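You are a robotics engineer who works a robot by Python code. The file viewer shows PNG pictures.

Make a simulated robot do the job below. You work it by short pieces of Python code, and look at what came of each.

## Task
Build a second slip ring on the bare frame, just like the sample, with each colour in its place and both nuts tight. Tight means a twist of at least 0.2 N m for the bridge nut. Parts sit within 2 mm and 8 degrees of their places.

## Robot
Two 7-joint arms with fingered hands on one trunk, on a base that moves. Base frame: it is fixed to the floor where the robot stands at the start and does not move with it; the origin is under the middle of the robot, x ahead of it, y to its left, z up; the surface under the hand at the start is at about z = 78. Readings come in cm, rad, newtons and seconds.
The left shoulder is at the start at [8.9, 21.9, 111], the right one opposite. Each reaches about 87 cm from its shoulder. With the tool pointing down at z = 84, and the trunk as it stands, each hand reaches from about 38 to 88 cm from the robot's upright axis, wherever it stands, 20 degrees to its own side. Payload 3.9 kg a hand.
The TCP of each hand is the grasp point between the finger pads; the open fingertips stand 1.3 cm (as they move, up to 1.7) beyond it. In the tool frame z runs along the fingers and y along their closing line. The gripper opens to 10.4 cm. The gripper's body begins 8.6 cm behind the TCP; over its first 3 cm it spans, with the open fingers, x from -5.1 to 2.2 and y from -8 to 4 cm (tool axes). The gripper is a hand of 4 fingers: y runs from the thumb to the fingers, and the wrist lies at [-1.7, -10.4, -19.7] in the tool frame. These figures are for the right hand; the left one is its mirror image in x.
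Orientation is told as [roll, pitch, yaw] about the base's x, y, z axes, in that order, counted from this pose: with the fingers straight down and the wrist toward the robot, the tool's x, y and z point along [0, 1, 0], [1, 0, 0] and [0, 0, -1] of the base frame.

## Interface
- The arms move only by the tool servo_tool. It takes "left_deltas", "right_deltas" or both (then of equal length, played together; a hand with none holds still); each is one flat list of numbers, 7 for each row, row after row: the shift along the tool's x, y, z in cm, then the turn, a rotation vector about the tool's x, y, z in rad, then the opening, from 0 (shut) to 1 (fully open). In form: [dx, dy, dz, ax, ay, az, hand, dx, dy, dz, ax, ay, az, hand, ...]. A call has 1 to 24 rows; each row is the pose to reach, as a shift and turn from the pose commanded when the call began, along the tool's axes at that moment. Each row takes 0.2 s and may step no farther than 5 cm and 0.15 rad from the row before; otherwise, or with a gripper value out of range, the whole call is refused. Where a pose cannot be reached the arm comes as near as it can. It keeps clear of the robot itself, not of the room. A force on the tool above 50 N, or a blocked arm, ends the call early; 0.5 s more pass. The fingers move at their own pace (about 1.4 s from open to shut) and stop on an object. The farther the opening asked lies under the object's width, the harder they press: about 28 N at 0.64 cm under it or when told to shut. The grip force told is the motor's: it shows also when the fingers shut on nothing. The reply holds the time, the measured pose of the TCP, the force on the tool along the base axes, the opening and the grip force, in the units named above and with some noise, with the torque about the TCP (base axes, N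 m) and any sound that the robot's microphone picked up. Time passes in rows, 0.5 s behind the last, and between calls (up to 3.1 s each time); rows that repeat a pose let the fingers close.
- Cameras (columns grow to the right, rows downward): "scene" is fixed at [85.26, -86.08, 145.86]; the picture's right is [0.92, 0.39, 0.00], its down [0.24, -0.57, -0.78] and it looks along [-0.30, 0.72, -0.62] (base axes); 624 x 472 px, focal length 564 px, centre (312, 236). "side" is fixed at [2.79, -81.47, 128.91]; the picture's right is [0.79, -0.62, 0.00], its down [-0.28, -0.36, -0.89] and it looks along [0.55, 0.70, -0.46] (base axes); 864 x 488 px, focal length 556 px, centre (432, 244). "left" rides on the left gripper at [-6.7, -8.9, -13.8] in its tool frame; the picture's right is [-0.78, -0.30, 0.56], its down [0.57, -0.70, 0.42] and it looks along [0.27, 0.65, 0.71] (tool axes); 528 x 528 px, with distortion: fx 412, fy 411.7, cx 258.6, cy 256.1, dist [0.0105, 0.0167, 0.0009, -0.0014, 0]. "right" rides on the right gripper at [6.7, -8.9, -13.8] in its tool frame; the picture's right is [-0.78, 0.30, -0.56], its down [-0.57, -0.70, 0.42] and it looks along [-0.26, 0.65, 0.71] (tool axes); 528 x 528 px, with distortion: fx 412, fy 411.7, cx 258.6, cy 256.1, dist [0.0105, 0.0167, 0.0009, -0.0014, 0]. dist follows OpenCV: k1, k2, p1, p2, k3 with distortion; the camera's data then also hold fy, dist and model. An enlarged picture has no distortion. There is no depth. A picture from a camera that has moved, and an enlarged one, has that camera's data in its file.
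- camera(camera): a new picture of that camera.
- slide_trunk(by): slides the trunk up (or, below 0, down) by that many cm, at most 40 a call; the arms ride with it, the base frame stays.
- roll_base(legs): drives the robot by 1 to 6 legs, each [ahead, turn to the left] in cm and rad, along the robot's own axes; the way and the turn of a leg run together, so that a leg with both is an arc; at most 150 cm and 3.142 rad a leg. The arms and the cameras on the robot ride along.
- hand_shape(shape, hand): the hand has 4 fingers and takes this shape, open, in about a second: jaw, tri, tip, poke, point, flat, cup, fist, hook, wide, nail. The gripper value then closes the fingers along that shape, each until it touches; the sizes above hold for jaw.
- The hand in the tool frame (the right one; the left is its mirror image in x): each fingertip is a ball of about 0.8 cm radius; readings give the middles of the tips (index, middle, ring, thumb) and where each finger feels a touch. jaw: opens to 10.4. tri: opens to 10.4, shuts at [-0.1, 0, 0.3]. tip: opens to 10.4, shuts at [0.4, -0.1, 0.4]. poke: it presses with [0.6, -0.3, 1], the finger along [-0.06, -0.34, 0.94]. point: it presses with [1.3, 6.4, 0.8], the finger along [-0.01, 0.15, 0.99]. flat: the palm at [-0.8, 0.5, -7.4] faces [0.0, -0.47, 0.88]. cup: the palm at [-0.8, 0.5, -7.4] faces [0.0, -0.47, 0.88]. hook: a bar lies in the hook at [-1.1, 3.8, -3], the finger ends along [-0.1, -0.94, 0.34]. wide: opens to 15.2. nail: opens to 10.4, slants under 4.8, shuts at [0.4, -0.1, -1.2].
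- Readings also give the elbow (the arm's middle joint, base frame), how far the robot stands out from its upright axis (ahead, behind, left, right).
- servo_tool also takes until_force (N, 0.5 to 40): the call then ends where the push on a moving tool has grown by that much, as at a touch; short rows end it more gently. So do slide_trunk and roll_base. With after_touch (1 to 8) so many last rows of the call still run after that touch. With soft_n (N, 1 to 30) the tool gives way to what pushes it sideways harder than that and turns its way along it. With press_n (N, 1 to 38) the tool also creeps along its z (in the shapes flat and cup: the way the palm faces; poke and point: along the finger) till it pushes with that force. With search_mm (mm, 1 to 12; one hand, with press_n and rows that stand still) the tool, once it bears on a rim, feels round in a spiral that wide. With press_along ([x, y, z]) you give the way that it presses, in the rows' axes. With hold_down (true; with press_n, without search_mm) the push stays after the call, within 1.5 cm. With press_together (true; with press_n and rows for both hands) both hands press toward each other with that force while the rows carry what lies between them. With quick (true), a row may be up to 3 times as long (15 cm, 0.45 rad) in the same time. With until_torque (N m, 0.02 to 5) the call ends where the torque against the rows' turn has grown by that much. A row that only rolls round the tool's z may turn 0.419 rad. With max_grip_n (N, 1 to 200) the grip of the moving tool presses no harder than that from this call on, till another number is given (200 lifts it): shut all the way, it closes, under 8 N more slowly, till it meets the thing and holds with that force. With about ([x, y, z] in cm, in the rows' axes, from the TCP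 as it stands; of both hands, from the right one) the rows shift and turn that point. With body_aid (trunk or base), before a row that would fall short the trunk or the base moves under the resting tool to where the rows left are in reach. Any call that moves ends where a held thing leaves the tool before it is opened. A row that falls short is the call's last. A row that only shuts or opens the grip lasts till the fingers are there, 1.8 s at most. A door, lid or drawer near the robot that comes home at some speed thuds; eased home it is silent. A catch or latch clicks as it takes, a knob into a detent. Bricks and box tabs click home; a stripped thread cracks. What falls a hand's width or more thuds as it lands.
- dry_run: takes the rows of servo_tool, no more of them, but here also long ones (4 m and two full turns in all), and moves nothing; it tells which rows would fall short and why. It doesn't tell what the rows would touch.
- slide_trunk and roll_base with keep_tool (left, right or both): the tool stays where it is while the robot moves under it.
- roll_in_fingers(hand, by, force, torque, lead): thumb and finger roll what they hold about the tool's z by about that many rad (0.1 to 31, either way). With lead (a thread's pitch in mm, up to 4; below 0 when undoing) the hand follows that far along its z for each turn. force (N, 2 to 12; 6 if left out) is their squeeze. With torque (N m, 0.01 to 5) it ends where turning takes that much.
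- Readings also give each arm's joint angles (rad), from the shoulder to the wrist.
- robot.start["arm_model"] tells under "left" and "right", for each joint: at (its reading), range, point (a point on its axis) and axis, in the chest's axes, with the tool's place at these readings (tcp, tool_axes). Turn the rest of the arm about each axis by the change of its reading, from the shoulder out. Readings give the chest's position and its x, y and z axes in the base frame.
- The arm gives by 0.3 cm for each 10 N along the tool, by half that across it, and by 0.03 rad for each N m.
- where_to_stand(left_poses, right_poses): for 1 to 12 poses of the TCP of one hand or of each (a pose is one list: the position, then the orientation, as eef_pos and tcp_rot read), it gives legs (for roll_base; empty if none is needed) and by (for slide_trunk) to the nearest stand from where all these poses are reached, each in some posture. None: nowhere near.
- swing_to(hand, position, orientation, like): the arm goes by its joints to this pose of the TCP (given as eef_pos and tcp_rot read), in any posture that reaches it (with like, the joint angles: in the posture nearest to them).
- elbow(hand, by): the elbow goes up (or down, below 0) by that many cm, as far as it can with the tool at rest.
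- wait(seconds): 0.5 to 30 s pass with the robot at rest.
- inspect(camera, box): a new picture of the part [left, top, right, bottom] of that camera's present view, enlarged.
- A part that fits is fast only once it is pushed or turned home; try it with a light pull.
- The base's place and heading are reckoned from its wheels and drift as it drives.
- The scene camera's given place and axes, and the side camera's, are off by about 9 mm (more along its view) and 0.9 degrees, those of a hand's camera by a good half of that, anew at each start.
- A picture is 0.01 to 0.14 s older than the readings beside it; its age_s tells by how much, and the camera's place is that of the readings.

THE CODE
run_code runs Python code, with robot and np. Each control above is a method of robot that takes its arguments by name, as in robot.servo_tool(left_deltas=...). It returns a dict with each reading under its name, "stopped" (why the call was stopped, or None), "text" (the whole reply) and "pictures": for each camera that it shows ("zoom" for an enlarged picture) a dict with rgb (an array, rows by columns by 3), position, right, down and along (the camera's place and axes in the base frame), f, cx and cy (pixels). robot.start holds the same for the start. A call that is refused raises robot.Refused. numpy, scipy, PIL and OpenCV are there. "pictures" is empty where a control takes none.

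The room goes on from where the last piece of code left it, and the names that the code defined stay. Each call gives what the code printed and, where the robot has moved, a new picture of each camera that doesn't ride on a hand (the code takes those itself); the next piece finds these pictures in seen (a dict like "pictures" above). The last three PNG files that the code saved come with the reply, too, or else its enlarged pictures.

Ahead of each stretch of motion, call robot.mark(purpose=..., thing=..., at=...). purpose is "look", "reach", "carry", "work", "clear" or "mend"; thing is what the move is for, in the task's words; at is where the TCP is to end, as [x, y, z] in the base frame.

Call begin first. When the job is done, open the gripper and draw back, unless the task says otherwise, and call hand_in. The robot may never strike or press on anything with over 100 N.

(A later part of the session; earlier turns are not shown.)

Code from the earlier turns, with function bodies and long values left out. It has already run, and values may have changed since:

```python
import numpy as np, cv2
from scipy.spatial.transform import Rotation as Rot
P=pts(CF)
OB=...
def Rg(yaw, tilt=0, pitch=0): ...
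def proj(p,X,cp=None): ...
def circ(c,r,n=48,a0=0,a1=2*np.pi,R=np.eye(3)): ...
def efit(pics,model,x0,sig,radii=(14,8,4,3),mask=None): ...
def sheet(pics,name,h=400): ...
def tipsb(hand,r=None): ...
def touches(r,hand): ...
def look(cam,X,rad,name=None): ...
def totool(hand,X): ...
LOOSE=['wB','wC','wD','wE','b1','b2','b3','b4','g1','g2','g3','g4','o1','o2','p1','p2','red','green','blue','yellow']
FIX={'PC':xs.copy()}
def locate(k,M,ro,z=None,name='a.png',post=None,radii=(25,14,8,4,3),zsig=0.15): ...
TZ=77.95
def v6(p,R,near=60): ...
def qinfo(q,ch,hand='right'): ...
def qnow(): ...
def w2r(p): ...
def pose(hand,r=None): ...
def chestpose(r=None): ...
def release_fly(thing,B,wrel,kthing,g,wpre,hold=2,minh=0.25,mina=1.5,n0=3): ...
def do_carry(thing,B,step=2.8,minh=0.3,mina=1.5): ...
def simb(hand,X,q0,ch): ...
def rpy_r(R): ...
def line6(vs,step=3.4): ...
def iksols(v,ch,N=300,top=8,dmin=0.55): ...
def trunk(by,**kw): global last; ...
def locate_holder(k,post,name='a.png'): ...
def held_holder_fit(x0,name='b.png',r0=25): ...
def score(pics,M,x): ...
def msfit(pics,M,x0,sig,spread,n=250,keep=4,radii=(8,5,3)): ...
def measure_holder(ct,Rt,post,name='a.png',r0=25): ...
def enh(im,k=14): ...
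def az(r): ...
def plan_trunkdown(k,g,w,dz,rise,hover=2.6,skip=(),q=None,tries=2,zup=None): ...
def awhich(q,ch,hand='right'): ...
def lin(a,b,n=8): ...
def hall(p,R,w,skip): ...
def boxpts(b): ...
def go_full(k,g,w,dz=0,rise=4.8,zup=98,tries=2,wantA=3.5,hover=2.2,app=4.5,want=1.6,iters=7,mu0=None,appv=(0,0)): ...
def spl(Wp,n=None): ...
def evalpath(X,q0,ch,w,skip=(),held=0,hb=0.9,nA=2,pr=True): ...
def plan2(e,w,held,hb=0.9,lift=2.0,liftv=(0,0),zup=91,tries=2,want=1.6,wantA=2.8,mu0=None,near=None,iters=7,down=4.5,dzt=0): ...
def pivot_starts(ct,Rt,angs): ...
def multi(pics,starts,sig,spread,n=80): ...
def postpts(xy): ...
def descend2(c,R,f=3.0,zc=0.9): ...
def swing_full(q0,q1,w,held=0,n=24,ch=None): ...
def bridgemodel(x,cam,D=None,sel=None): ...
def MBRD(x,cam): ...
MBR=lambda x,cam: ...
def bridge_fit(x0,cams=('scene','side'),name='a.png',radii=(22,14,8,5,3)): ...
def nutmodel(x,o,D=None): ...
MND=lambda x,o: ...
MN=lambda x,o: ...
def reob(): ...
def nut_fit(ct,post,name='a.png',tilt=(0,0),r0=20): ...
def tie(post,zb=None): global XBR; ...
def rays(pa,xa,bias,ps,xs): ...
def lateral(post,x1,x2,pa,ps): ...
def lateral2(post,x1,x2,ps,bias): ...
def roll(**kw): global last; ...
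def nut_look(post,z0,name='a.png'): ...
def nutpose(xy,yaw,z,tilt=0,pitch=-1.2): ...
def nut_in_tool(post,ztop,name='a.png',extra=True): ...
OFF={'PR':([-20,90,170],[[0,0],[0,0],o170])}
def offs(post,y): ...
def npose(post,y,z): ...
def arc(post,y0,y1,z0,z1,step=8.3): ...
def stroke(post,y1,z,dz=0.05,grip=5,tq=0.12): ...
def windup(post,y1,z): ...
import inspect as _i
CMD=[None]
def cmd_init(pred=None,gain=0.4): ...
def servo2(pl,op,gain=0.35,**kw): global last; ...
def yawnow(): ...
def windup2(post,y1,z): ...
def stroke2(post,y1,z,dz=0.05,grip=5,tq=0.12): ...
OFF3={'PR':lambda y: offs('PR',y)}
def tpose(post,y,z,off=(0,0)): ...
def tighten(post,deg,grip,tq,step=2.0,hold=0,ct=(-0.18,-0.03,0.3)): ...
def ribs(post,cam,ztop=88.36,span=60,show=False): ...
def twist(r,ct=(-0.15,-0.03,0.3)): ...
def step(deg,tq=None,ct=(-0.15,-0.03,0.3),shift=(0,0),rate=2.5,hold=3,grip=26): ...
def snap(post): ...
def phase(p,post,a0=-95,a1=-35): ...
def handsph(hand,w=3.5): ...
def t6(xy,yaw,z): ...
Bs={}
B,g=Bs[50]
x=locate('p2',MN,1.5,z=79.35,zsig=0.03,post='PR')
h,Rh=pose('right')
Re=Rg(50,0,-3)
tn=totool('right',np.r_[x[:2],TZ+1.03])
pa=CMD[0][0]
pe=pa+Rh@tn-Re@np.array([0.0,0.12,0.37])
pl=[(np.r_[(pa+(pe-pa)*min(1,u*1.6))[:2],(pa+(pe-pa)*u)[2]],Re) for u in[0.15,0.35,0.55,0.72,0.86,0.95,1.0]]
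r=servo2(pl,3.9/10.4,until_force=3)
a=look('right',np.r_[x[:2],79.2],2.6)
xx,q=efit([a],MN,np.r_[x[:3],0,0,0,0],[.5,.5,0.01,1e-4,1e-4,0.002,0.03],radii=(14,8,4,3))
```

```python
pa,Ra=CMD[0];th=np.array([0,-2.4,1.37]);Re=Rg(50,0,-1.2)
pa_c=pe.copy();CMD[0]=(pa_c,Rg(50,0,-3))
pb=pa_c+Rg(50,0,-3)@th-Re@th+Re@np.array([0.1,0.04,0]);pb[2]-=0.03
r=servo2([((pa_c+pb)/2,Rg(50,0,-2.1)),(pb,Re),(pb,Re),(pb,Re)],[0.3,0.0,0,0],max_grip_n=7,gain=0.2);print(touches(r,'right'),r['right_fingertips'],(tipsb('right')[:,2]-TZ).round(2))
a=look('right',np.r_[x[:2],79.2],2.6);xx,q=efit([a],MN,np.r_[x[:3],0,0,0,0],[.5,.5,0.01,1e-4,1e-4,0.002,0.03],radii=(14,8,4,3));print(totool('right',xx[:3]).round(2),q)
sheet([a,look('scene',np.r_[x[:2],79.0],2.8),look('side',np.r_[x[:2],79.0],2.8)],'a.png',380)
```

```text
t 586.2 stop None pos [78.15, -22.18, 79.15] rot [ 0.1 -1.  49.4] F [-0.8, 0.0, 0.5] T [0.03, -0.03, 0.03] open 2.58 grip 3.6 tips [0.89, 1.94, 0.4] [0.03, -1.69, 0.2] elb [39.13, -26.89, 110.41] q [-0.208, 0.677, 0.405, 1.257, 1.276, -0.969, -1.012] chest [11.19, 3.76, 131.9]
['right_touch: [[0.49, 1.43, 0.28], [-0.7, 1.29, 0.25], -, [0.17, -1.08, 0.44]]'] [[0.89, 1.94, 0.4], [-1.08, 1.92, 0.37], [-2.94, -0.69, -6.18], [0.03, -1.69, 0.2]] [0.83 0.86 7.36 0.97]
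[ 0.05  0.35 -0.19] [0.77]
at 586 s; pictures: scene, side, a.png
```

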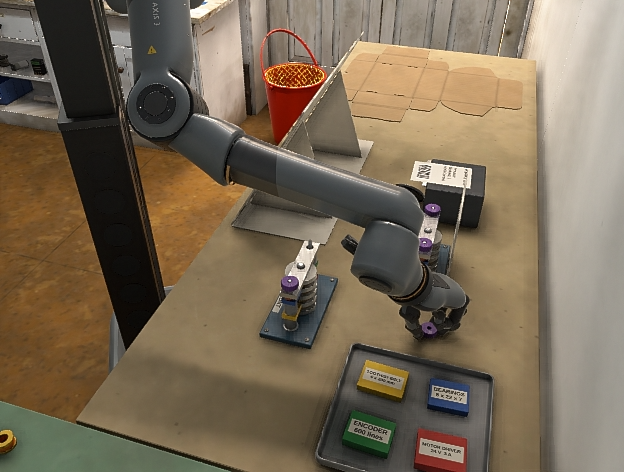

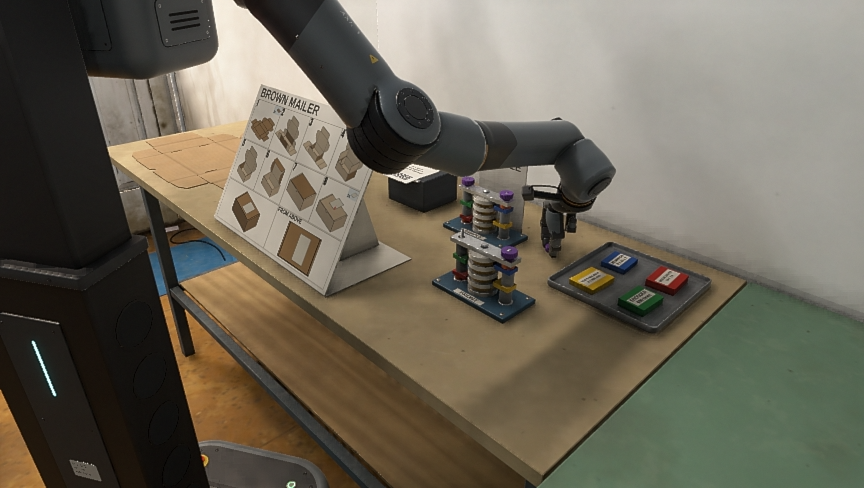

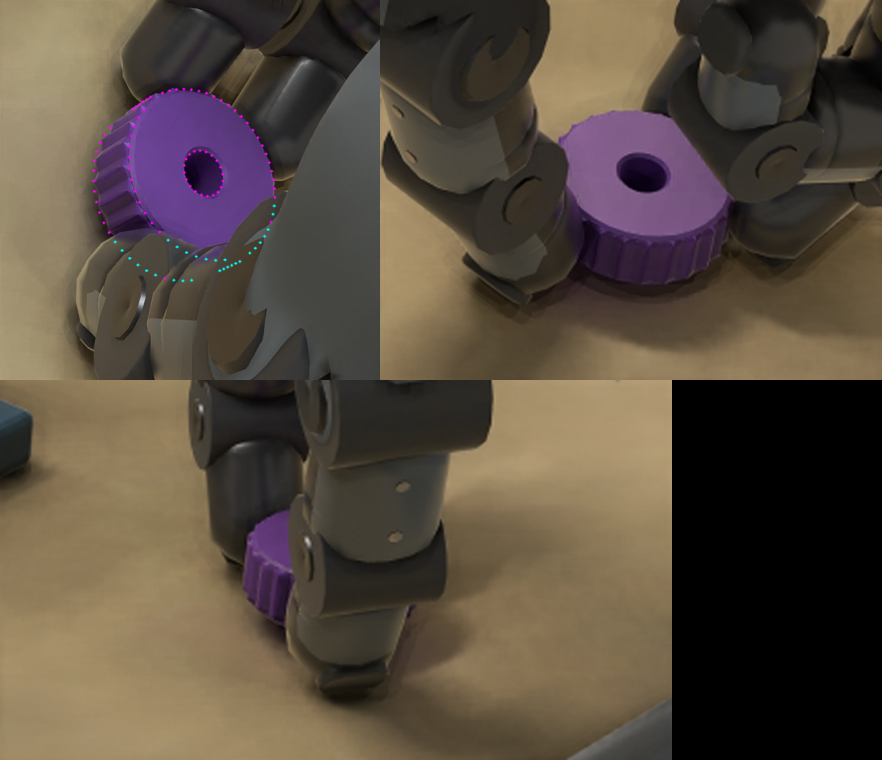

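```python
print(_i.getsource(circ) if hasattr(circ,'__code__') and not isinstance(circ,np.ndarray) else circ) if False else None
LOOSE[:]=[];reob();print(list(OB))
CTN=np.array([-0.1,0.1,0.0])   # nut top centre in the tool frame
Re=Rg(150,0,-2);e=np.r_[np.r_[FIX['PL'],90.5]-Re@CTN,150,0,-2]
B=plan2(e,2.6,1.35,hb=2.6,lift=2.4,zup=94,near=100,down=2.5)
ch=chestpose()
for y1 in(170,10):
    Qs=simb('right',lin(t6(FIX['PL'],150,88.4),t6(FIX['PL'],y1,88.1),20)[None],B['Q'][-1],ch)[0][0];print(y1,[qinfo(q_,ch) for q_ in Qs[[5,10,15,-1]]])
```

```text
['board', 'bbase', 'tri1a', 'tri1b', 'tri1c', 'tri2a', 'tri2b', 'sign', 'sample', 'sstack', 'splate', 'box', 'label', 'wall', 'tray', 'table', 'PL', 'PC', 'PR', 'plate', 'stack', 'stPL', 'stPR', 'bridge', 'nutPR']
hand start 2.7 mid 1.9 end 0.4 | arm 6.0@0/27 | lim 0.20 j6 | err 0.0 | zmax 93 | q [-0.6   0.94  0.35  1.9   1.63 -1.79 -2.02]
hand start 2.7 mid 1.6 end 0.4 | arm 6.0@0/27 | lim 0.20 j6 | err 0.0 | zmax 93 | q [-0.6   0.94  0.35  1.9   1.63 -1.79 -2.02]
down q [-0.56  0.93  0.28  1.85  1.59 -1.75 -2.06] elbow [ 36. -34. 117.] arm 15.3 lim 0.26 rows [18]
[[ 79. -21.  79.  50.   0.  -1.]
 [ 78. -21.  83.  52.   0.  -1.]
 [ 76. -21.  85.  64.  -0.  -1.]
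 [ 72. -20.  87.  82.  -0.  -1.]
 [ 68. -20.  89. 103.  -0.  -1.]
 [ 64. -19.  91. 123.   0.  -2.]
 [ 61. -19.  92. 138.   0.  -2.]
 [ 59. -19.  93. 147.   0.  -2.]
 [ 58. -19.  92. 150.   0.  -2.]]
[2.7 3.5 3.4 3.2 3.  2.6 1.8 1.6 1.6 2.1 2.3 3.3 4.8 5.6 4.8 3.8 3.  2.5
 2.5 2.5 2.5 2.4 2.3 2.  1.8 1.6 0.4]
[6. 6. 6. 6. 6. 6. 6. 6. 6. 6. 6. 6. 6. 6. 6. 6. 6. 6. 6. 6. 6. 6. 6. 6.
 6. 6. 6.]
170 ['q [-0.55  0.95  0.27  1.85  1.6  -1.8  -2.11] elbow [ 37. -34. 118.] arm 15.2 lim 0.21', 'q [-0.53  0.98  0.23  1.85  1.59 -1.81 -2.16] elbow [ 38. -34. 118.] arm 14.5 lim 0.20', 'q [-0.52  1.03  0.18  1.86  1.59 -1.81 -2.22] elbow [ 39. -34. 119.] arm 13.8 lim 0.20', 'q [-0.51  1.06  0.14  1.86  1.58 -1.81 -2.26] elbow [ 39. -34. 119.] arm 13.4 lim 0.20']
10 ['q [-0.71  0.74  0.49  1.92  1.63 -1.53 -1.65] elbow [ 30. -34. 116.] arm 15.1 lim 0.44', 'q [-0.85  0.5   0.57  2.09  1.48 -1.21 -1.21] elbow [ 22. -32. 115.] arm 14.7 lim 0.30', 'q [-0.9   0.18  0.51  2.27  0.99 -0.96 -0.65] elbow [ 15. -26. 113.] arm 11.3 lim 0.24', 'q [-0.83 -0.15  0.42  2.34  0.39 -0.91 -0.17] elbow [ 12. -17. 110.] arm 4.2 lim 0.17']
at 586 s; pictures: none, as the robot has not moved
```

```python
r=do_carry('second bridge nut',B);print(r['right_fingertips'])
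x1,x2,pics=nut_fit(np.array([0.03,0.3,-0.05]),'PL')
```

```text
t 590.2 stop None pos [57.01, -19.94, 90.64] rot [  0.   -1.8 149.5] F [-0.3, -0.2, -0.5] T [-0.01, -0.01, -0.01] open 2.13 grip 6.4 tips [0.81, 1.72, 0.45] [0.1, -1.64, 0.24] elb [35.84, -35.93, 120.44] q [-0.637, 1.025, 0.319, 1.906, 1.693, -1.705, -2.025] chest [11.29, 3.82, 131.81]
['right_touch: [[0.69, 1.3, 0.3], [-0.87, 1.36, 0.31], -, [0.01, -0.93, 0.15]]'] gap 1.84 miss [-0.13 -0.09  0.14  0.07  0.    0.17]
[[0.81, 1.72, 0.45], [-1.14, 1.81, 0.43], [-3.03, -0.53, -6.43], [0.1, -1.64, 0.24]]
hand [ 57.239 -19.059  90.69 ] [ 2.2 -0.7] [0.64] [-0.01  0.37 -0.04] [-0.39 -0.03]
side [ 57.032 -19.178  90.721] [1.8 0. ] [0.79] [-0.61 -0.16]
at 590 s; pictures: scene, side, a.png
```

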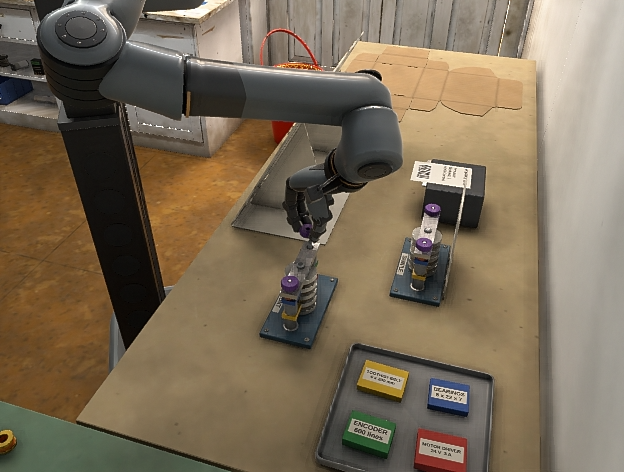

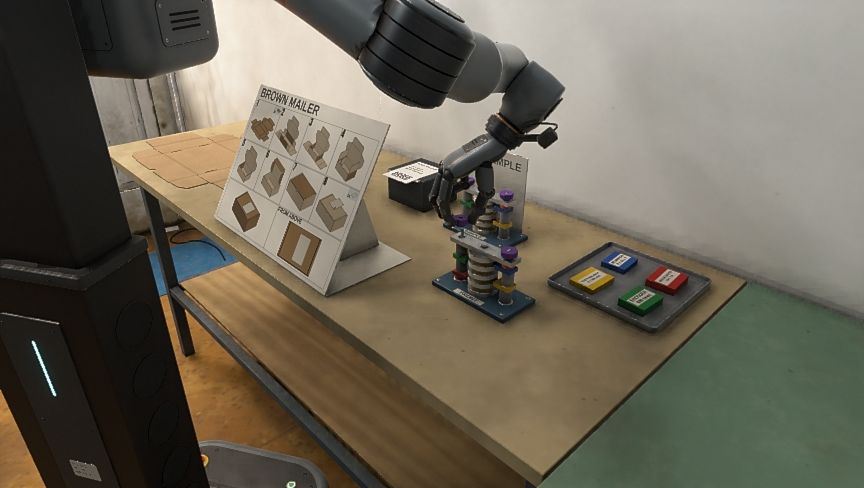

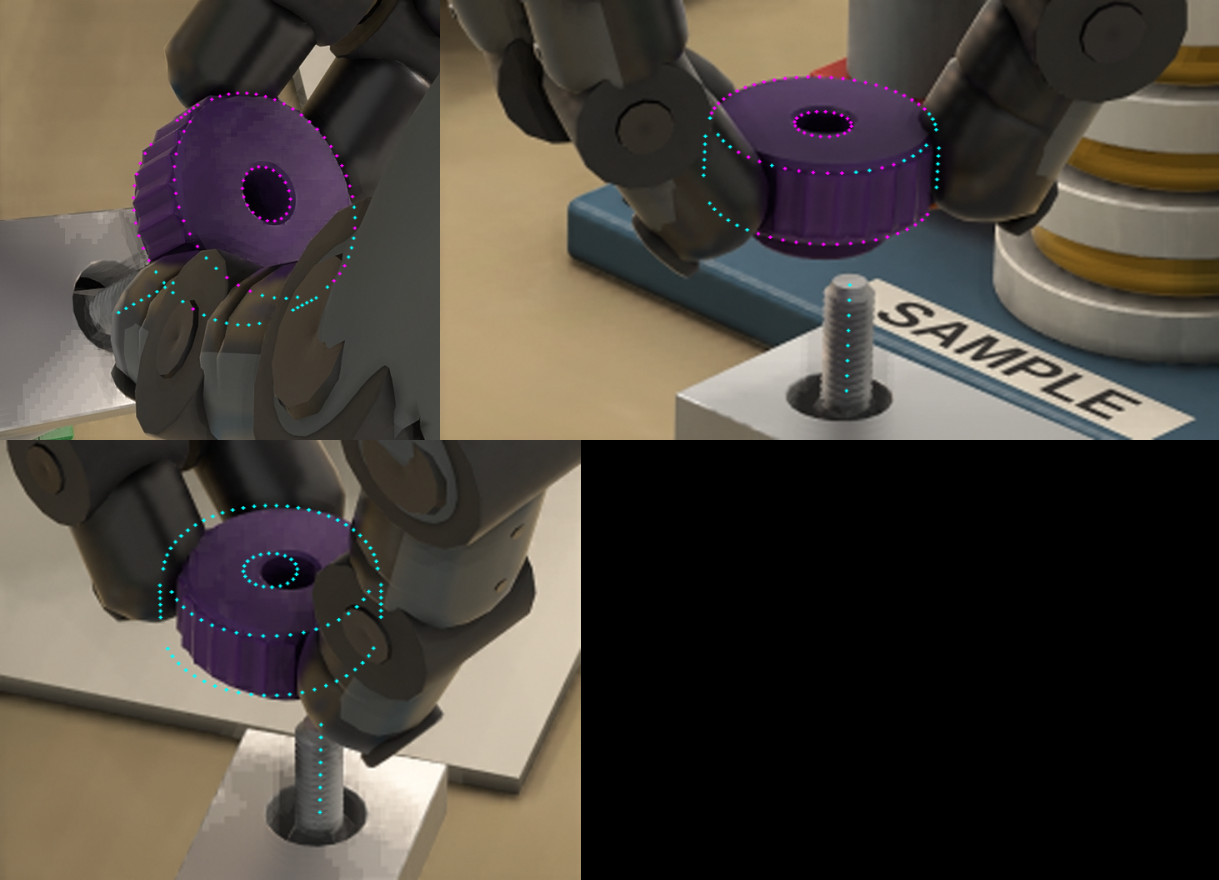

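```python
x3,q,sc=msfit([pics[1],pics[2]],MN,np.r_[x2[:2]+[0.15,0.15],x2[2]-0.1,x1[3:5],0,0],[.3,.3,.3,0.02,0.02,0.002,0.01],np.array([.1,.1,.1,.01,.01,0,0]),radii=(8,5,3));print('both',(x3[:2]-FIX['PL']).round(2),x3[2].round(2),np.degrees(x3[3:5]).round(1),q)
bias,w_=tie('PL');o=lateral2('PL',x1,x2,pics[1],bias)
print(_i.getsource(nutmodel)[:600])
T_=np.array([np.r_[FIX['PL'],z_] for z_ in np.linspace(87.1,88.46,8)])
for p_ in pics[1:]: p_['ov']=(np.r_[p_['ov'][0],proj(p_,T_)],np.r_[p_['ov'][1],np.zeros(8,bool)])
sheet([w_,pics[1],pics[2]],'a.png',400)
```

```text
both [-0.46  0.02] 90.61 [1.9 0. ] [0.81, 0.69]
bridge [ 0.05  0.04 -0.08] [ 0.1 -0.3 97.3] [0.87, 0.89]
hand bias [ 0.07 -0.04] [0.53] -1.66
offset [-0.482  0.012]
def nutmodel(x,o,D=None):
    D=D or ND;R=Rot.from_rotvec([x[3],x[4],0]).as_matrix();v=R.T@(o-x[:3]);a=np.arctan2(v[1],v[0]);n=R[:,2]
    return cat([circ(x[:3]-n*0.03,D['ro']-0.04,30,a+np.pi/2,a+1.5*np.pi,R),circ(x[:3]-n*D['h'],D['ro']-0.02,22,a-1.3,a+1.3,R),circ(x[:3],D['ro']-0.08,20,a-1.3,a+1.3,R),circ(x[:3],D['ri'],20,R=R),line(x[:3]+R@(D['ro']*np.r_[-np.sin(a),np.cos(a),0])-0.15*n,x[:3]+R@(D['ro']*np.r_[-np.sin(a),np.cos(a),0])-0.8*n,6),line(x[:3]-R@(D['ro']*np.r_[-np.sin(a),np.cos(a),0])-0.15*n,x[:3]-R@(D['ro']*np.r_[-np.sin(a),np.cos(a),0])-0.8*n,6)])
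at 590 s; pictures: a.png
```

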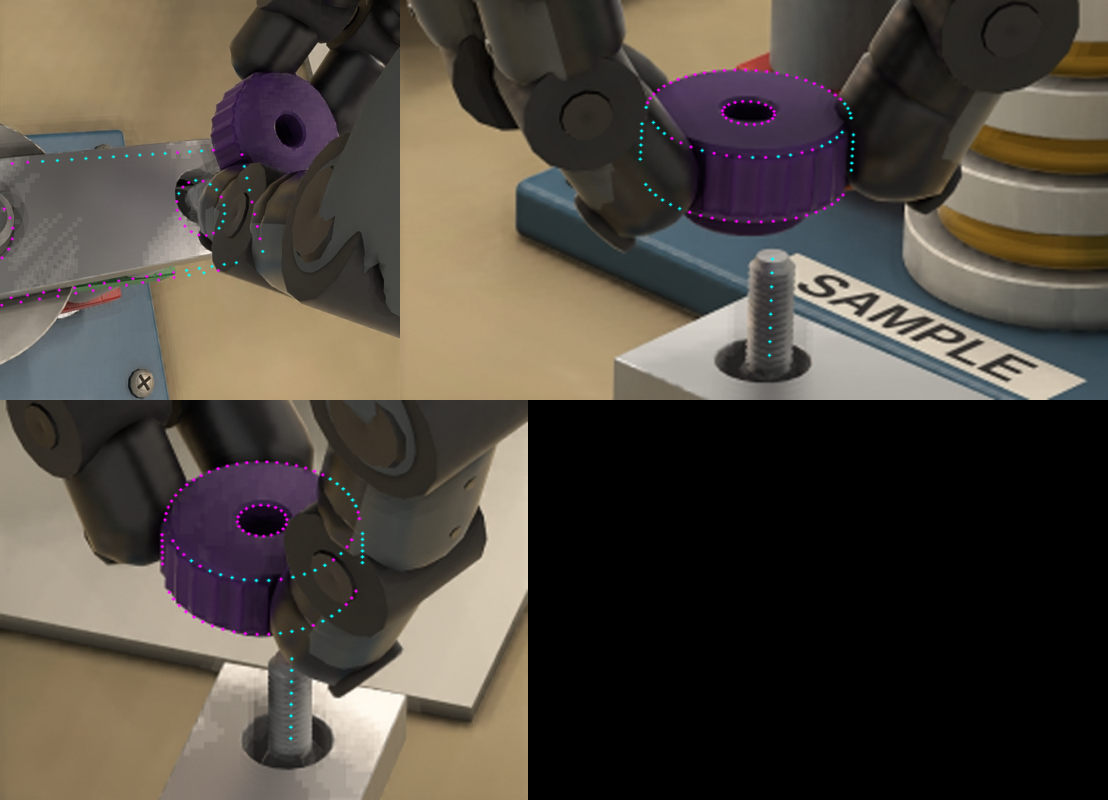

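```python
cmd_init((B['X'][-1][:3],Rg(*B['X'][-1][3:])),0.5);pa,Ra=CMD[0]
cn=pa+Ra@np.array([-0.1,0.25,0.0]);Rx_=Rot.from_euler('x',-1.9,degrees=True).as_matrix()
pb=cn+Rx_@(pa-cn)+[0.47,-0.02,0];Rb=Rx_@Ra
pl=[(pa+(pb-pa)*0.5+[0,0,-0.1],Rot.from_euler('x',-0.95,degrees=True).as_matrix()@Ra),(pb+[0,0,-0.3],Rb)]+[(pb+[0,0,-d_],Rb) for d_ in(0.5,0.65,0.8,0.95,1.15,1.35,1.55,1.7,1.85,1.95)]
robot.mark(purpose='carry',thing='second bridge nut',at=[float(v) for v in w2r(pb-[0,0,1.8])])
r=servo2(pl,0.0,until_force=2);print(touches(r,'right'),r['right_fingertips'],v6(pb,Rb,150).round(2))
def nut2(post,z0,name='a.png',hand=True):
    c0=np.r_[FIX[post],z0];s=look('side',c0-[0,0,0.9],2.3);b=look('scene',c0-[0,0,0.9],2.6)
    x3,q,sc=msfit([s,b],MN,np.r_[c0,0,0,0,0],[.2,.2,.3,0.06,0.06,0.002,0.01],np.array([.08,.08,.2,.03,.03,0,0]),radii=(8,5,3));print('nut',(x3[:2]-FIX[post]).round(2),'top',x3[2].round(2),np.degrees(x3[3:5]).round(1),q)
    a=look('right',c0-[0,0,0.5],2.6);xh,q=efit([a],MN,np.r_[x3[:5],0,0],[.4,.4,.002,1e-3,1e-3,0.002,0.01],radii=(14,8,5,3));print('hand',(xh[:2]-FIX[post]).round(2),totool('right',xh[:3]).round(2),q)
    sheet([a,s,b],name,400);return x3,xh
x3,xh=nut2('PL',90.61-(pa[2]-CMD[0][0][2]))
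```

```text
t 593.1 stop stopped in row 12 (right hand): the force on the tool changed by as much as was asked; the commanded pose now lies on the row's line, as far along as the tool got pos [57.56, -19.94, 88.71] rot [  1.3  -0.9 149.5] F [-0.8, 0.8, 1.0] T [0.01, -0.02, 0.0] open 2.09 grip 7.3 tips [0.81, 1.72, 0.45] [0.0, -1.6, 0.25] elb [36.92, -35.58, 119.92] q [-0.592, 1.025, 0.253, 1.864, 1.648, -1.682, -2.025] chest [11.24, 3.82, 131.81]
['right_touch: [[0.59, 1.36, 0.31], [-0.74, 1.33, 0.41], -, [-0.02, -0.91, 0.18]]'] [[0.81, 1.72, 0.45], [-1.14, 1.81, 0.43], [-3.03, -0.53, -6.43], [0.0, -1.6, 0.25]] [ 58.09 -19.22  90.58 150.02   1.65  -0.97]
nut [-0.02 -0.03] top 88.79 [ 1.7 -1.6] [0.8, 0.7]
hand [ 0.14 -0.04] [-0.    0.37 -0.08] [0.68]
at 593 s; pictures: scene, side, a.png
```

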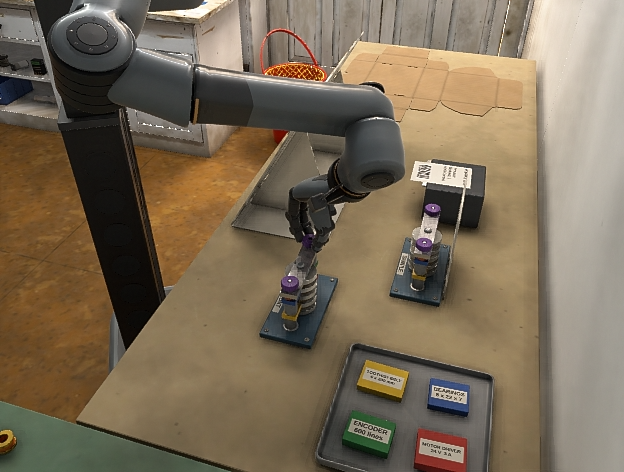

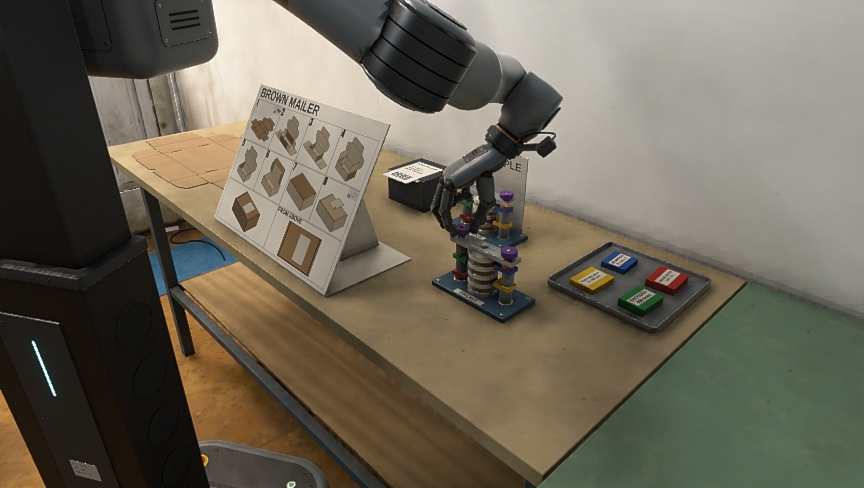

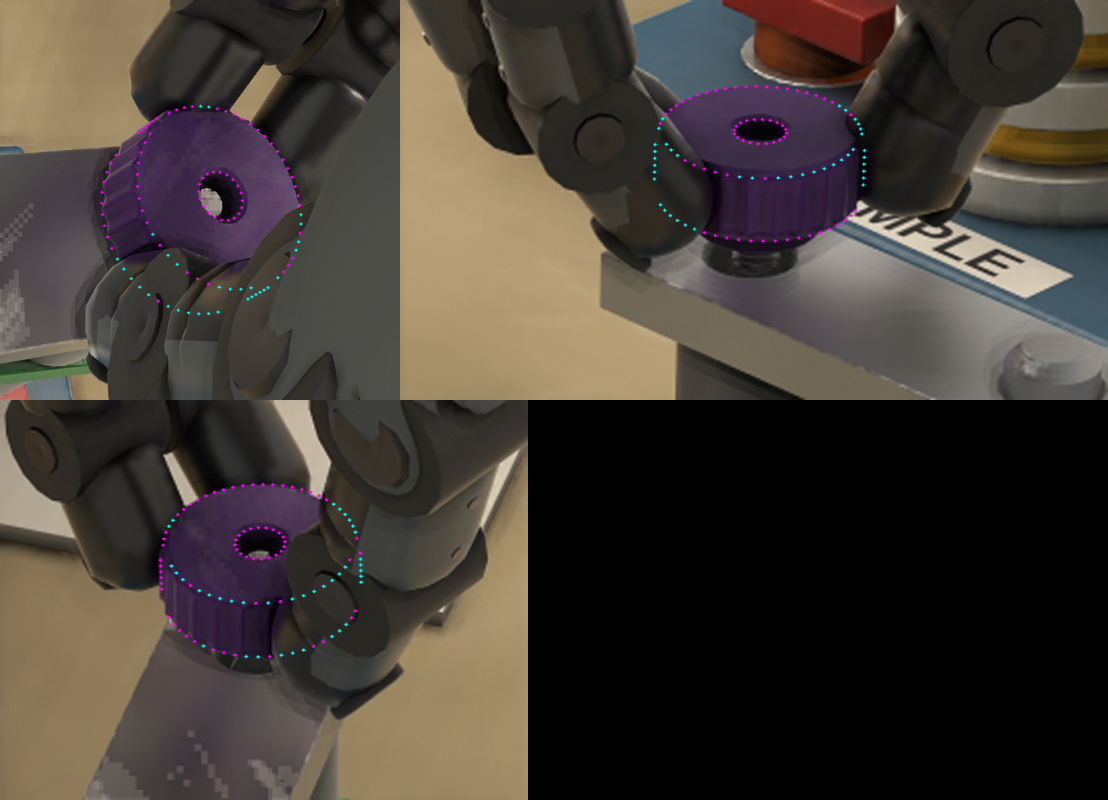

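```python
pa,Ra=CMD[0];ct1=np.array([-0.15,0.25,0.37]);print(pa.round(2),(pa+Ra@ct1-np.r_[FIX['PL'],0]).round(2),v6(pa,Ra,150).round(2))
ch=chestpose()
for y1 in(205,10):
    L=lin(t6(FIX['PL'],150,88.4),t6(FIX['PL'],y1,88.3),14);o_=simb('right',L[None],qnow(),ch);Qs=o_[0][0]
    for j in range(1,len(L),2): print(L[j][3].round(),qinfo(Qs[j],ch),awhich(Qs[j],ch)[:1],hall(L[j][:3],Rg(*L[j][3:]),3.8,('bridge','PL','stPL','stack','PC'))[:1])
```

```text
[ 58.1  -19.24  88.71] [3.000e-01 3.000e-02 8.834e+01] [ 58.1  -19.24  88.71 150.09   1.32  -0.86]
154.0 q [-0.58  1.03  0.24  1.85  1.67 -1.72 -2.1 ] elbow [ 38. -35. 120.] arm 15.4 lim 0.29 [('sign', 15.4, 15)] [('nutPR', 5.8, [0.0, -3.9, -1.8, 1.4])]
163.0 q [-0.55  1.07  0.19  1.86  1.64 -1.76 -2.18] elbow [ 39. -35. 120.] arm 14.3 lim 0.25 [('sign', 14.3, 15)] [('nutPR', 6.3, [0.0, -3.9, -1.8, 1.4])]
171.0 q [-0.52  1.1   0.13  1.87  1.61 -1.79 -2.27] elbow [ 40. -34. 120.] arm 13.4 lim 0.22 [('sign', 13.4, 15)] [('nutPR', 6.9, [0.0, -3.4, -0.8, 1.2])]
180.0 q [-0.49  1.13  0.07  1.89  1.57 -1.81 -2.36] elbow [ 41. -34. 121.] arm 12.7 lim 0.20 [('board', 12.7, 11)] [('nutPR', 7.2, [0.9, 2.6, 0.4, 1.0])]
188.0 q [-0.46  1.18  0.    1.92  1.54 -1.81 -2.44] elbow [ 42. -34. 122.] arm 11.5 lim 0.20 [('board', 11.5, 12)] [('nutPR', 6.8, [1.0, 3.3, -0.5, 1.1])]
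197.0 q [-0.44  1.23 -0.07  1.95  1.5  -1.81 -2.52] elbow [ 43. -34. 122.] arm 10.3 lim 0.20 [('board', 10.3, 12)] [('nutPR', 6.3, [1.0, 3.3, -0.5, 1.1])]
205.0 q [-0.42  1.27 -0.13  1.98  1.45 -1.81 -2.61] elbow [ 44. -34. 123.] arm 9.0 lim 0.20 [('board', 9.0, 12)] [('nutPR', 5.8, [1.0, 3.3, -0.5, 1.1])]
139.0 q [-0.64  0.97  0.33  1.86  1.71 -1.64 -1.94] elbow [ 35. -35. 119.] arm 16.5 lim 0.37 [('nutPR', 16.5, 15)] [('nutPR', 4.9, [0.0, -3.9, -1.8, 1.4])]
118.0 q [-0.74  0.86  0.44  1.9   1.72 -1.49 -1.71] elbow [ 32. -36. 119.] arm 15.4 lim 0.41 [('nutPR', 15.4, 15)] [('nutPR', 4.0, [0.0, -3.9, -1.8, 1.4])]
96.0 q [-0.84  0.73  0.51  1.99  1.67 -1.3  -1.47] elbow [ 27. -35. 118.] arm 14.8 lim 0.31 [('PR', 14.8, 15)] [('nutPR', 3.8, [0.0, -3.9, -1.8, 1.4])]
75.0 q [-0.92  0.58  0.54  2.1   1.53 -1.1  -1.18] elbow [ 22. -34. 118.] arm 14.9 lim 0.24 [('nutPR', 14.9, 15)] [('nutPR', 4.0, [0.0, -3.9, -1.8, 1.4])]
53.0 q [-0.94  0.37  0.52  2.22  1.24 -0.98 -0.84] elbow [ 18. -30. 115.] arm 14.7 lim 0.21 [('board', 14.7, 13)] [('nutPR', 5.0, [0.0, -3.9, -1.8, 1.4])]
32.0 q [-0.91  0.12  0.47  2.31  0.84 -0.92 -0.49] elbow [ 14. -25. 113.] arm 9.9 lim 0.20 [('board', 11.8, 13)] [('nutPR', 6.4, [0.0, -3.9, -1.8, 1.4])]
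10.0 q [-0.84 -0.14  0.41  2.35  0.39 -0.91 -0.16] elbow [ 12. -17. 110.] arm 4.4 lim 0.16 [('board', 8.4, 13)] [('board', 5.3, [7.0, -9.6, -14.6, 1.9])]
at 593 s; pictures: none, as the robot has not moved
```

```python
OFF['PL']=([20,90,150,200],[[0.08,0.09],[0.05,0.0],[0.26,0.04],[0.3,0.1]]);OFF3['PL']=lambda y: offs('PL',y)
pa,Ra=CMD[0];ya=yawnow();ca=pa+Ra@ct1;d0=ca[:2]-FIX['PL']-offs('PL',ya)
n_=17;w8=np.r_[0.5,np.ones(n_-2),0.5];U=np.cumsum(w8)/w8.sum();pl=[]
for u in U:
    y=ya+(20-ya)*u;R_=Rot.from_euler('z',y-ya,degrees=True).as_matrix()@Ra
    pl.append((np.r_[FIX['PL']+offs('PL',y)+d0*(1-u),ca[2]-0.03-0.07*u]-R_@ct1,R_))
robot.mark(purpose='work',thing='second bridge nut',at=[float(v) for v in w2r(pl[-1][0])])
r=servo2(pl,0.0,max_grip_n=7,until_torque=0.1);print(touches(r,'right'),r['right_fingertips'])
x3,xh=nut2('PL',88.76)
```

```text
t 597.0 stop None pos [56.88, -19.66, 88.76] rot [ 1.2 -0.7 19.3] F [2.0, -1.9, 2.3] T [-0.02, -0.01, 0.01] open 2.12 grip 7.3 tips [0.78, 1.92, 0.29] [0.05, -1.51, 0.19] elb [12.6, -25.12, 113.44] q [-0.935, 0.113, 0.387, 2.33, 0.607, -0.876, -0.171] chest [11.27, 3.78, 131.81]
['right_touch: [[0.64, 1.35, 0.3], [-0.8, 1.37, 0.43], -, [0.07, -0.9, 0.13]]'] [[0.78, 1.92, 0.29], [-1.1, 1.9, 0.43], [-3.03, -0.53, -6.43], [0.05, -1.51, 0.19]]
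nut [-0.01 -0.03] top 88.76 [ 1.7 -1. ] [0.69, 0.81]
hand [0.09 0.01] [-0.14  0.29  0.  ] [0.41]
at 597 s; pictures: scene, side, a.png
```

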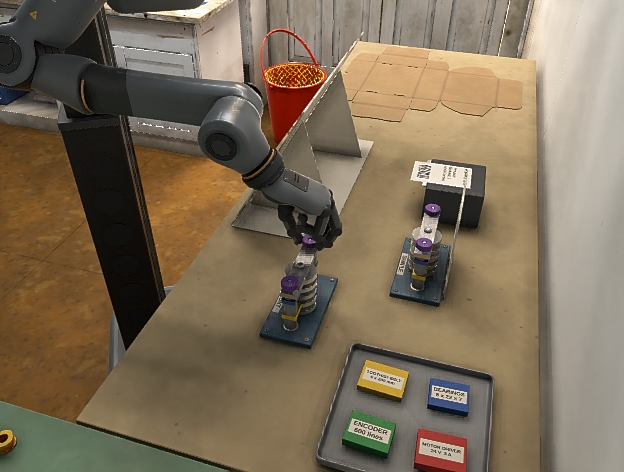

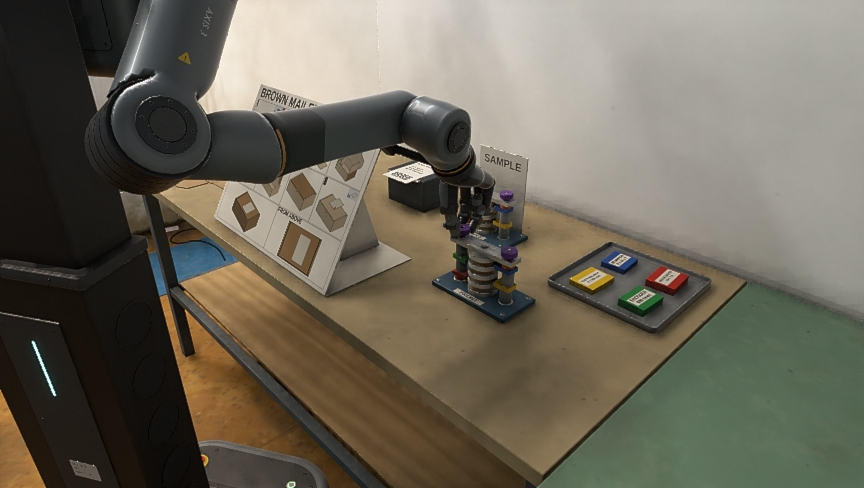

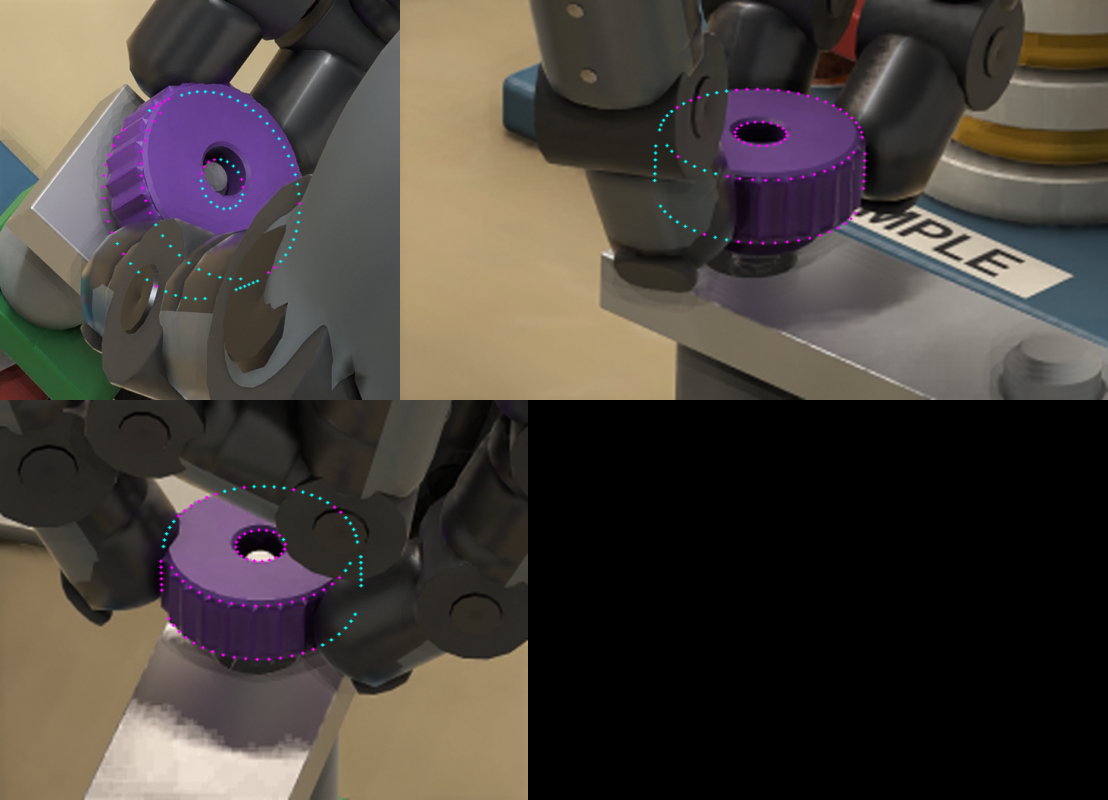

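```python
OFF['PL']=([20,90,150,200],[[0.13,0.02],[0.05,0.0],[0.26,0.04],[0.3,0.1]])
def arc3(post,y0,y1,z0,z1,step=8.3):
    n=int(np.ceil(abs(y1-y0)/step))+1;w=np.r_[0.5,np.ones(n-2),0.5];s=np.cumsum(w)/w.sum()
    return [tpose(post,y0+(y1-y0)*u,z0+(z1-z0)*u) for u in s]
def windup3(post,y1,z):
    y0=yawnow();pl=[tpose(post,y0,z)]+arc3(post,y0,y1,z,z);r=servo2(pl,3.6/10.4);print(len(pl),touches(r,'right'));return r
def stroke3(post,y1,z,dz=0.05,grip=7,tq=0.12):
    y0=yawnow();pl=[tpose(post,y0,z)]+arc3(post,y0,y1,z,z-dz)
    r=servo2(pl,0.0,max_grip_n=grip,until_torque=tq);print(len(pl),touches(r,'right'),'Ftool',(pose('right')[1].T@r['right_contact_force']).round(1));return r
r=windup3('PL',200,88.42)
x1,t=nut_in_tool('PL',88.76,'a.png')
```

```text
t 602.3 stop None pos [57.35, -19.66, 88.77] rot [ 1.000e-01 -3.200e+00 -1.605e+02] F [1.3, -0.1, -0.4] T [-0.02, 0.02, 0.01] open 3.73 grip 0.2 tips [0.86, 2.48, 0.43] [-0.06, -2.72, 0.24] elb [44.12, -34.4, 124.69] q [-0.396, 1.34, -0.168, 1.958, 1.553, -1.735, -2.552] chest [11.13, 3.8, 131.83]
24 []
yaw 200 nut [ 0.08 -0.09] tool [0.08 0.2  0.02] [0.74]
at 602 s; pictures: scene, side, a.png
```

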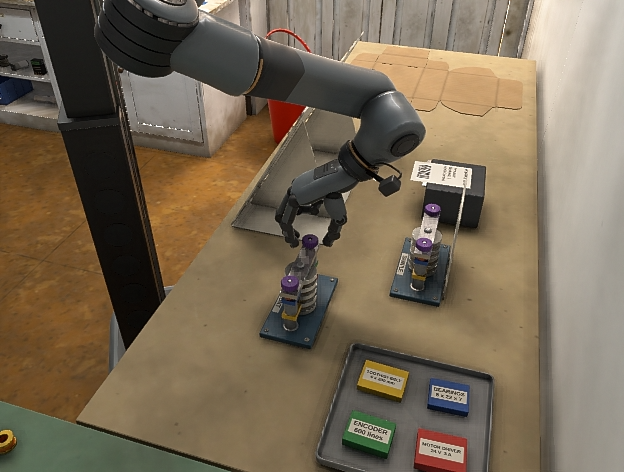

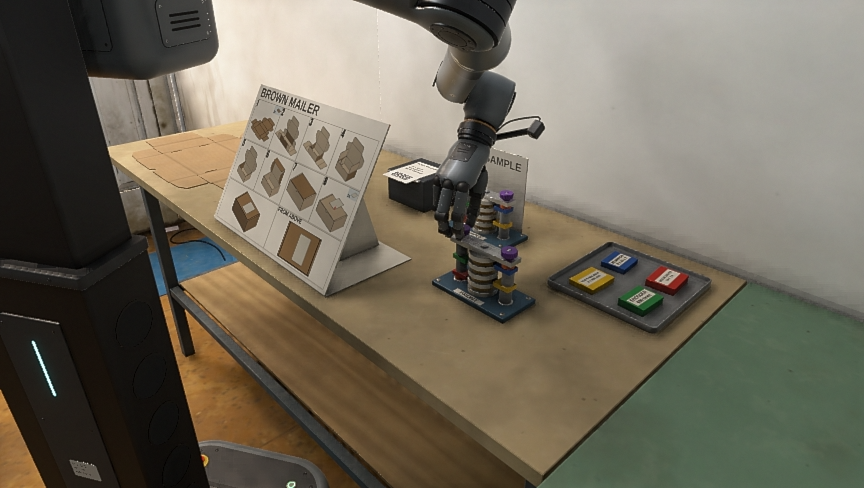

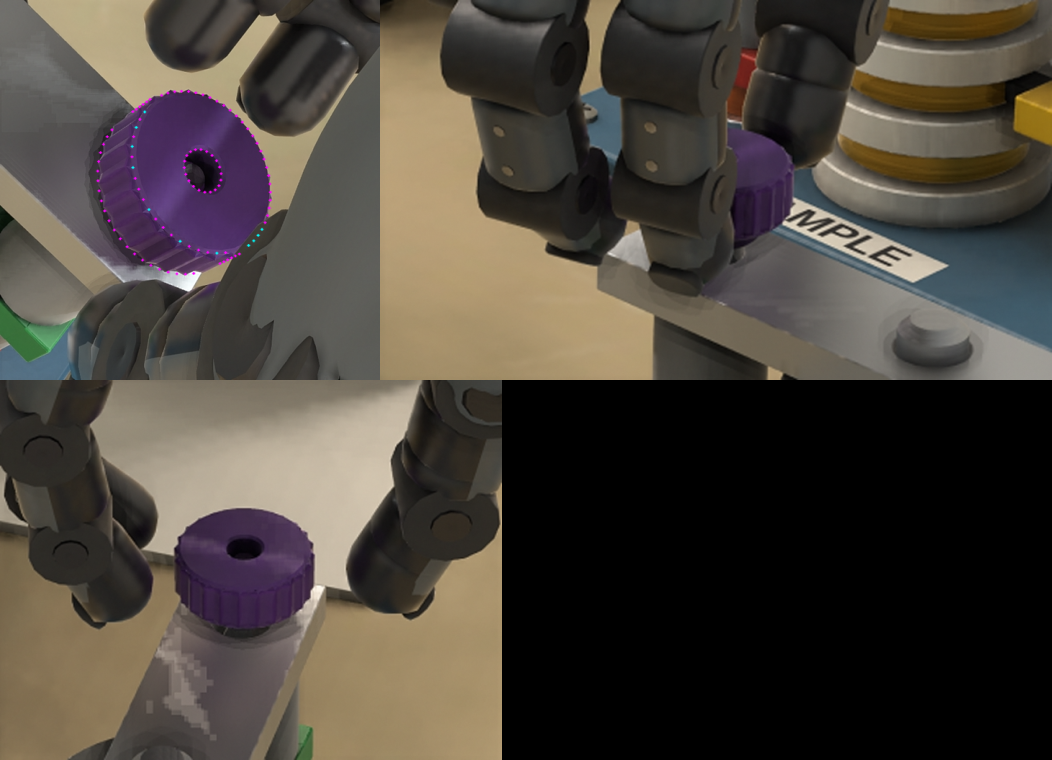

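```python
OFF['PL']=([20,90,150,200],[[0.13,0.02],[0.05,0.0],[0.24,0.02],[0.25,0.0]])
top=88.76
for i in range(4):
    z=max(top-0.32,88.24)
    if i>0:
        r=windup3('PL',200,max(z,88.32))
        if r['stopped']: break
    r=stroke3('PL',20,z);top-=0.047
    x3,xh=nut2('PL',top)
    if r['stopped']: break
```

```text
t 607.4 stop None pos [57.15, -19.68, 88.76] rot [ 0.2 -3.2 19.1] F [0.7, -2.8, -0.1] T [-0.01, -0.04, 0.02] open 1.71 grip 7.2 tips [0.78, 1.72, 0.26] [0.04, -1.77, 0.26] elb [12.1, -24.07, 113.08] q [-0.946, 0.087, 0.379, 2.33, 0.592, -0.822, -0.195] chest [11.21, 3.76, 131.99]
24 ['right_touch: [[0.45, 1.21, 0.35], [-0.74, 1.15, 0.41], -, [-0.01, -1.1, 0.36]]'] Ftool [-2.9 -0.3  0.1]
nut [-0.01 -0.04] top 88.72 [ 0.8 -0.6] [0.62, 0.87]
hand [0.14 0.01] [-0.05  0.08  0.05] [0.46]
t 612.6 stop None pos [57.43, -19.73, 88.71] rot [   0.    -3.  -160.3] F [0.1, 0.2, 0.0] T [-0.02, 0.0, 0.0] open 3.43 grip 0.1 tips [0.94, 2.56, 0.48] [0.03, -2.68, 0.27] elb [44.0, -34.37, 124.9] q [-0.4, 1.323, -0.157, 1.957, 1.538, -1.745, -2.557] chest [11.19, 3.84, 131.88]
24 []
t 618.7 stop None pos [56.98, -19.56, 88.7] rot [-0.1 -3.1 19.1] F [1.1, -1.3, 0.3] T [0.0, 0.0, 0.02] open 1.66 grip 7.1 tips [0.83, 1.6, 0.33] [0.02, -1.76, 0.31] elb [12.48, -25.09, 113.62] q [-0.963, 0.115, 0.358, 2.33, 0.569, -0.798, -0.155] chest [11.18, 3.83, 131.85]
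24 ['right_touch: [[0.48, 1.11, 0.42], [-0.85, 0.97, 0.35], -, [-0.04, -1.1, 0.34]]'] Ftool [-1.6  0.6 -0.3]
nut [-0.01 -0.03] top 88.66 [ 1.3 -1. ] [0.63, 0.85]
hand [0.03 0.17] [-0.03  0.16  0.04] [0.67]
t 623.8 stop None pos [57.34, -19.76, 88.59] rot [ 1.000e-01 -3.300e+00 -1.604e+02] F [0.1, -0.9, 0.7] T [-0.03, 0.02, -0.01] open 3.42 grip 0.1 tips [0.91, 2.44, 0.43] [-0.01, -2.68, 0.3] elb [43.72, -34.46, 124.73] q [-0.386, 1.325, -0.173, 1.946, 1.541, -1.744, -2.557] chest [11.24, 3.87, 132.08]
24 []
t 630.6 stop None pos [57.08, -19.64, 88.7] rot [ 0.2 -2.9 19.1] F [-1.9, -2.4, -0.4] T [-0.01, 0.05, 0.0] open 1.88 grip 7.3 tips [0.8, 1.65, 0.35] [-0.01, -1.83, 0.32] elb [12.4, -25.32, 113.81] q [-0.963, 0.131, 0.356, 2.327, 0.578, -0.798, -0.145] chest [11.23, 3.84, 132.03]
24 ['right_touch: [[0.54, 1.17, 0.34], [-0.94, 1.06, 0.31], -, [0.03, -1.24, 0.25]]'] Ftool [-1.6 -2.6  0.3]
nut [-0.01 -0.02] top 88.61 [ 1.2 -1.2] [0.67, 0.69]
hand [0.12 0.09] [-0.04  0.15  0.09] [0.58]
t 635.8 stop None pos [57.5, -19.82, 88.71] rot [ 1.000e-01 -2.800e+00 -1.605e+02] F [0.2, -0.6, 0.6] T [0.01, 0.0, 0.02] open 3.74 grip 0.1 tips [0.84, 2.51, 0.33] [-0.07, -2.65, 0.26] elb [43.97, -34.47, 124.65] q [-0.4, 1.337, -0.159, 1.957, 1.548, -1.735, -2.555] chest [11.16, 3.7, 131.74]
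24 []
t 641.1 stop None pos [57.1, -19.61, 88.59] rot [-0.2 -3.1 19.3] F [-2.5, -0.5, -0.2] T [0.0, 0.05, 0.01] open 1.76 grip 7.3 tips [0.75, 1.64, 0.43] [0.07, -1.8, 0.29] elb [12.6, -25.88, 113.9] q [-0.972, 0.147, 0.347, 2.323, 0.569, -0.778, -0.134] chest [11.13, 3.72, 131.95]
24 ['right_touch: [[0.44, 1.12, 0.25], [-0.78, 0.94, 0.36], -, [-0.06, -1.15, 0.29]]'] Ftool [ 0.4 -2.5  0.1]
nut [-0.01 -0.03] top 88.57 [ 1.7 -0.9] [0.67, 0.79]
hand [0.02 0.11] [0.   0.03 0.02] [0.44]
at 641 s; pictures: scene, side, a.png
```

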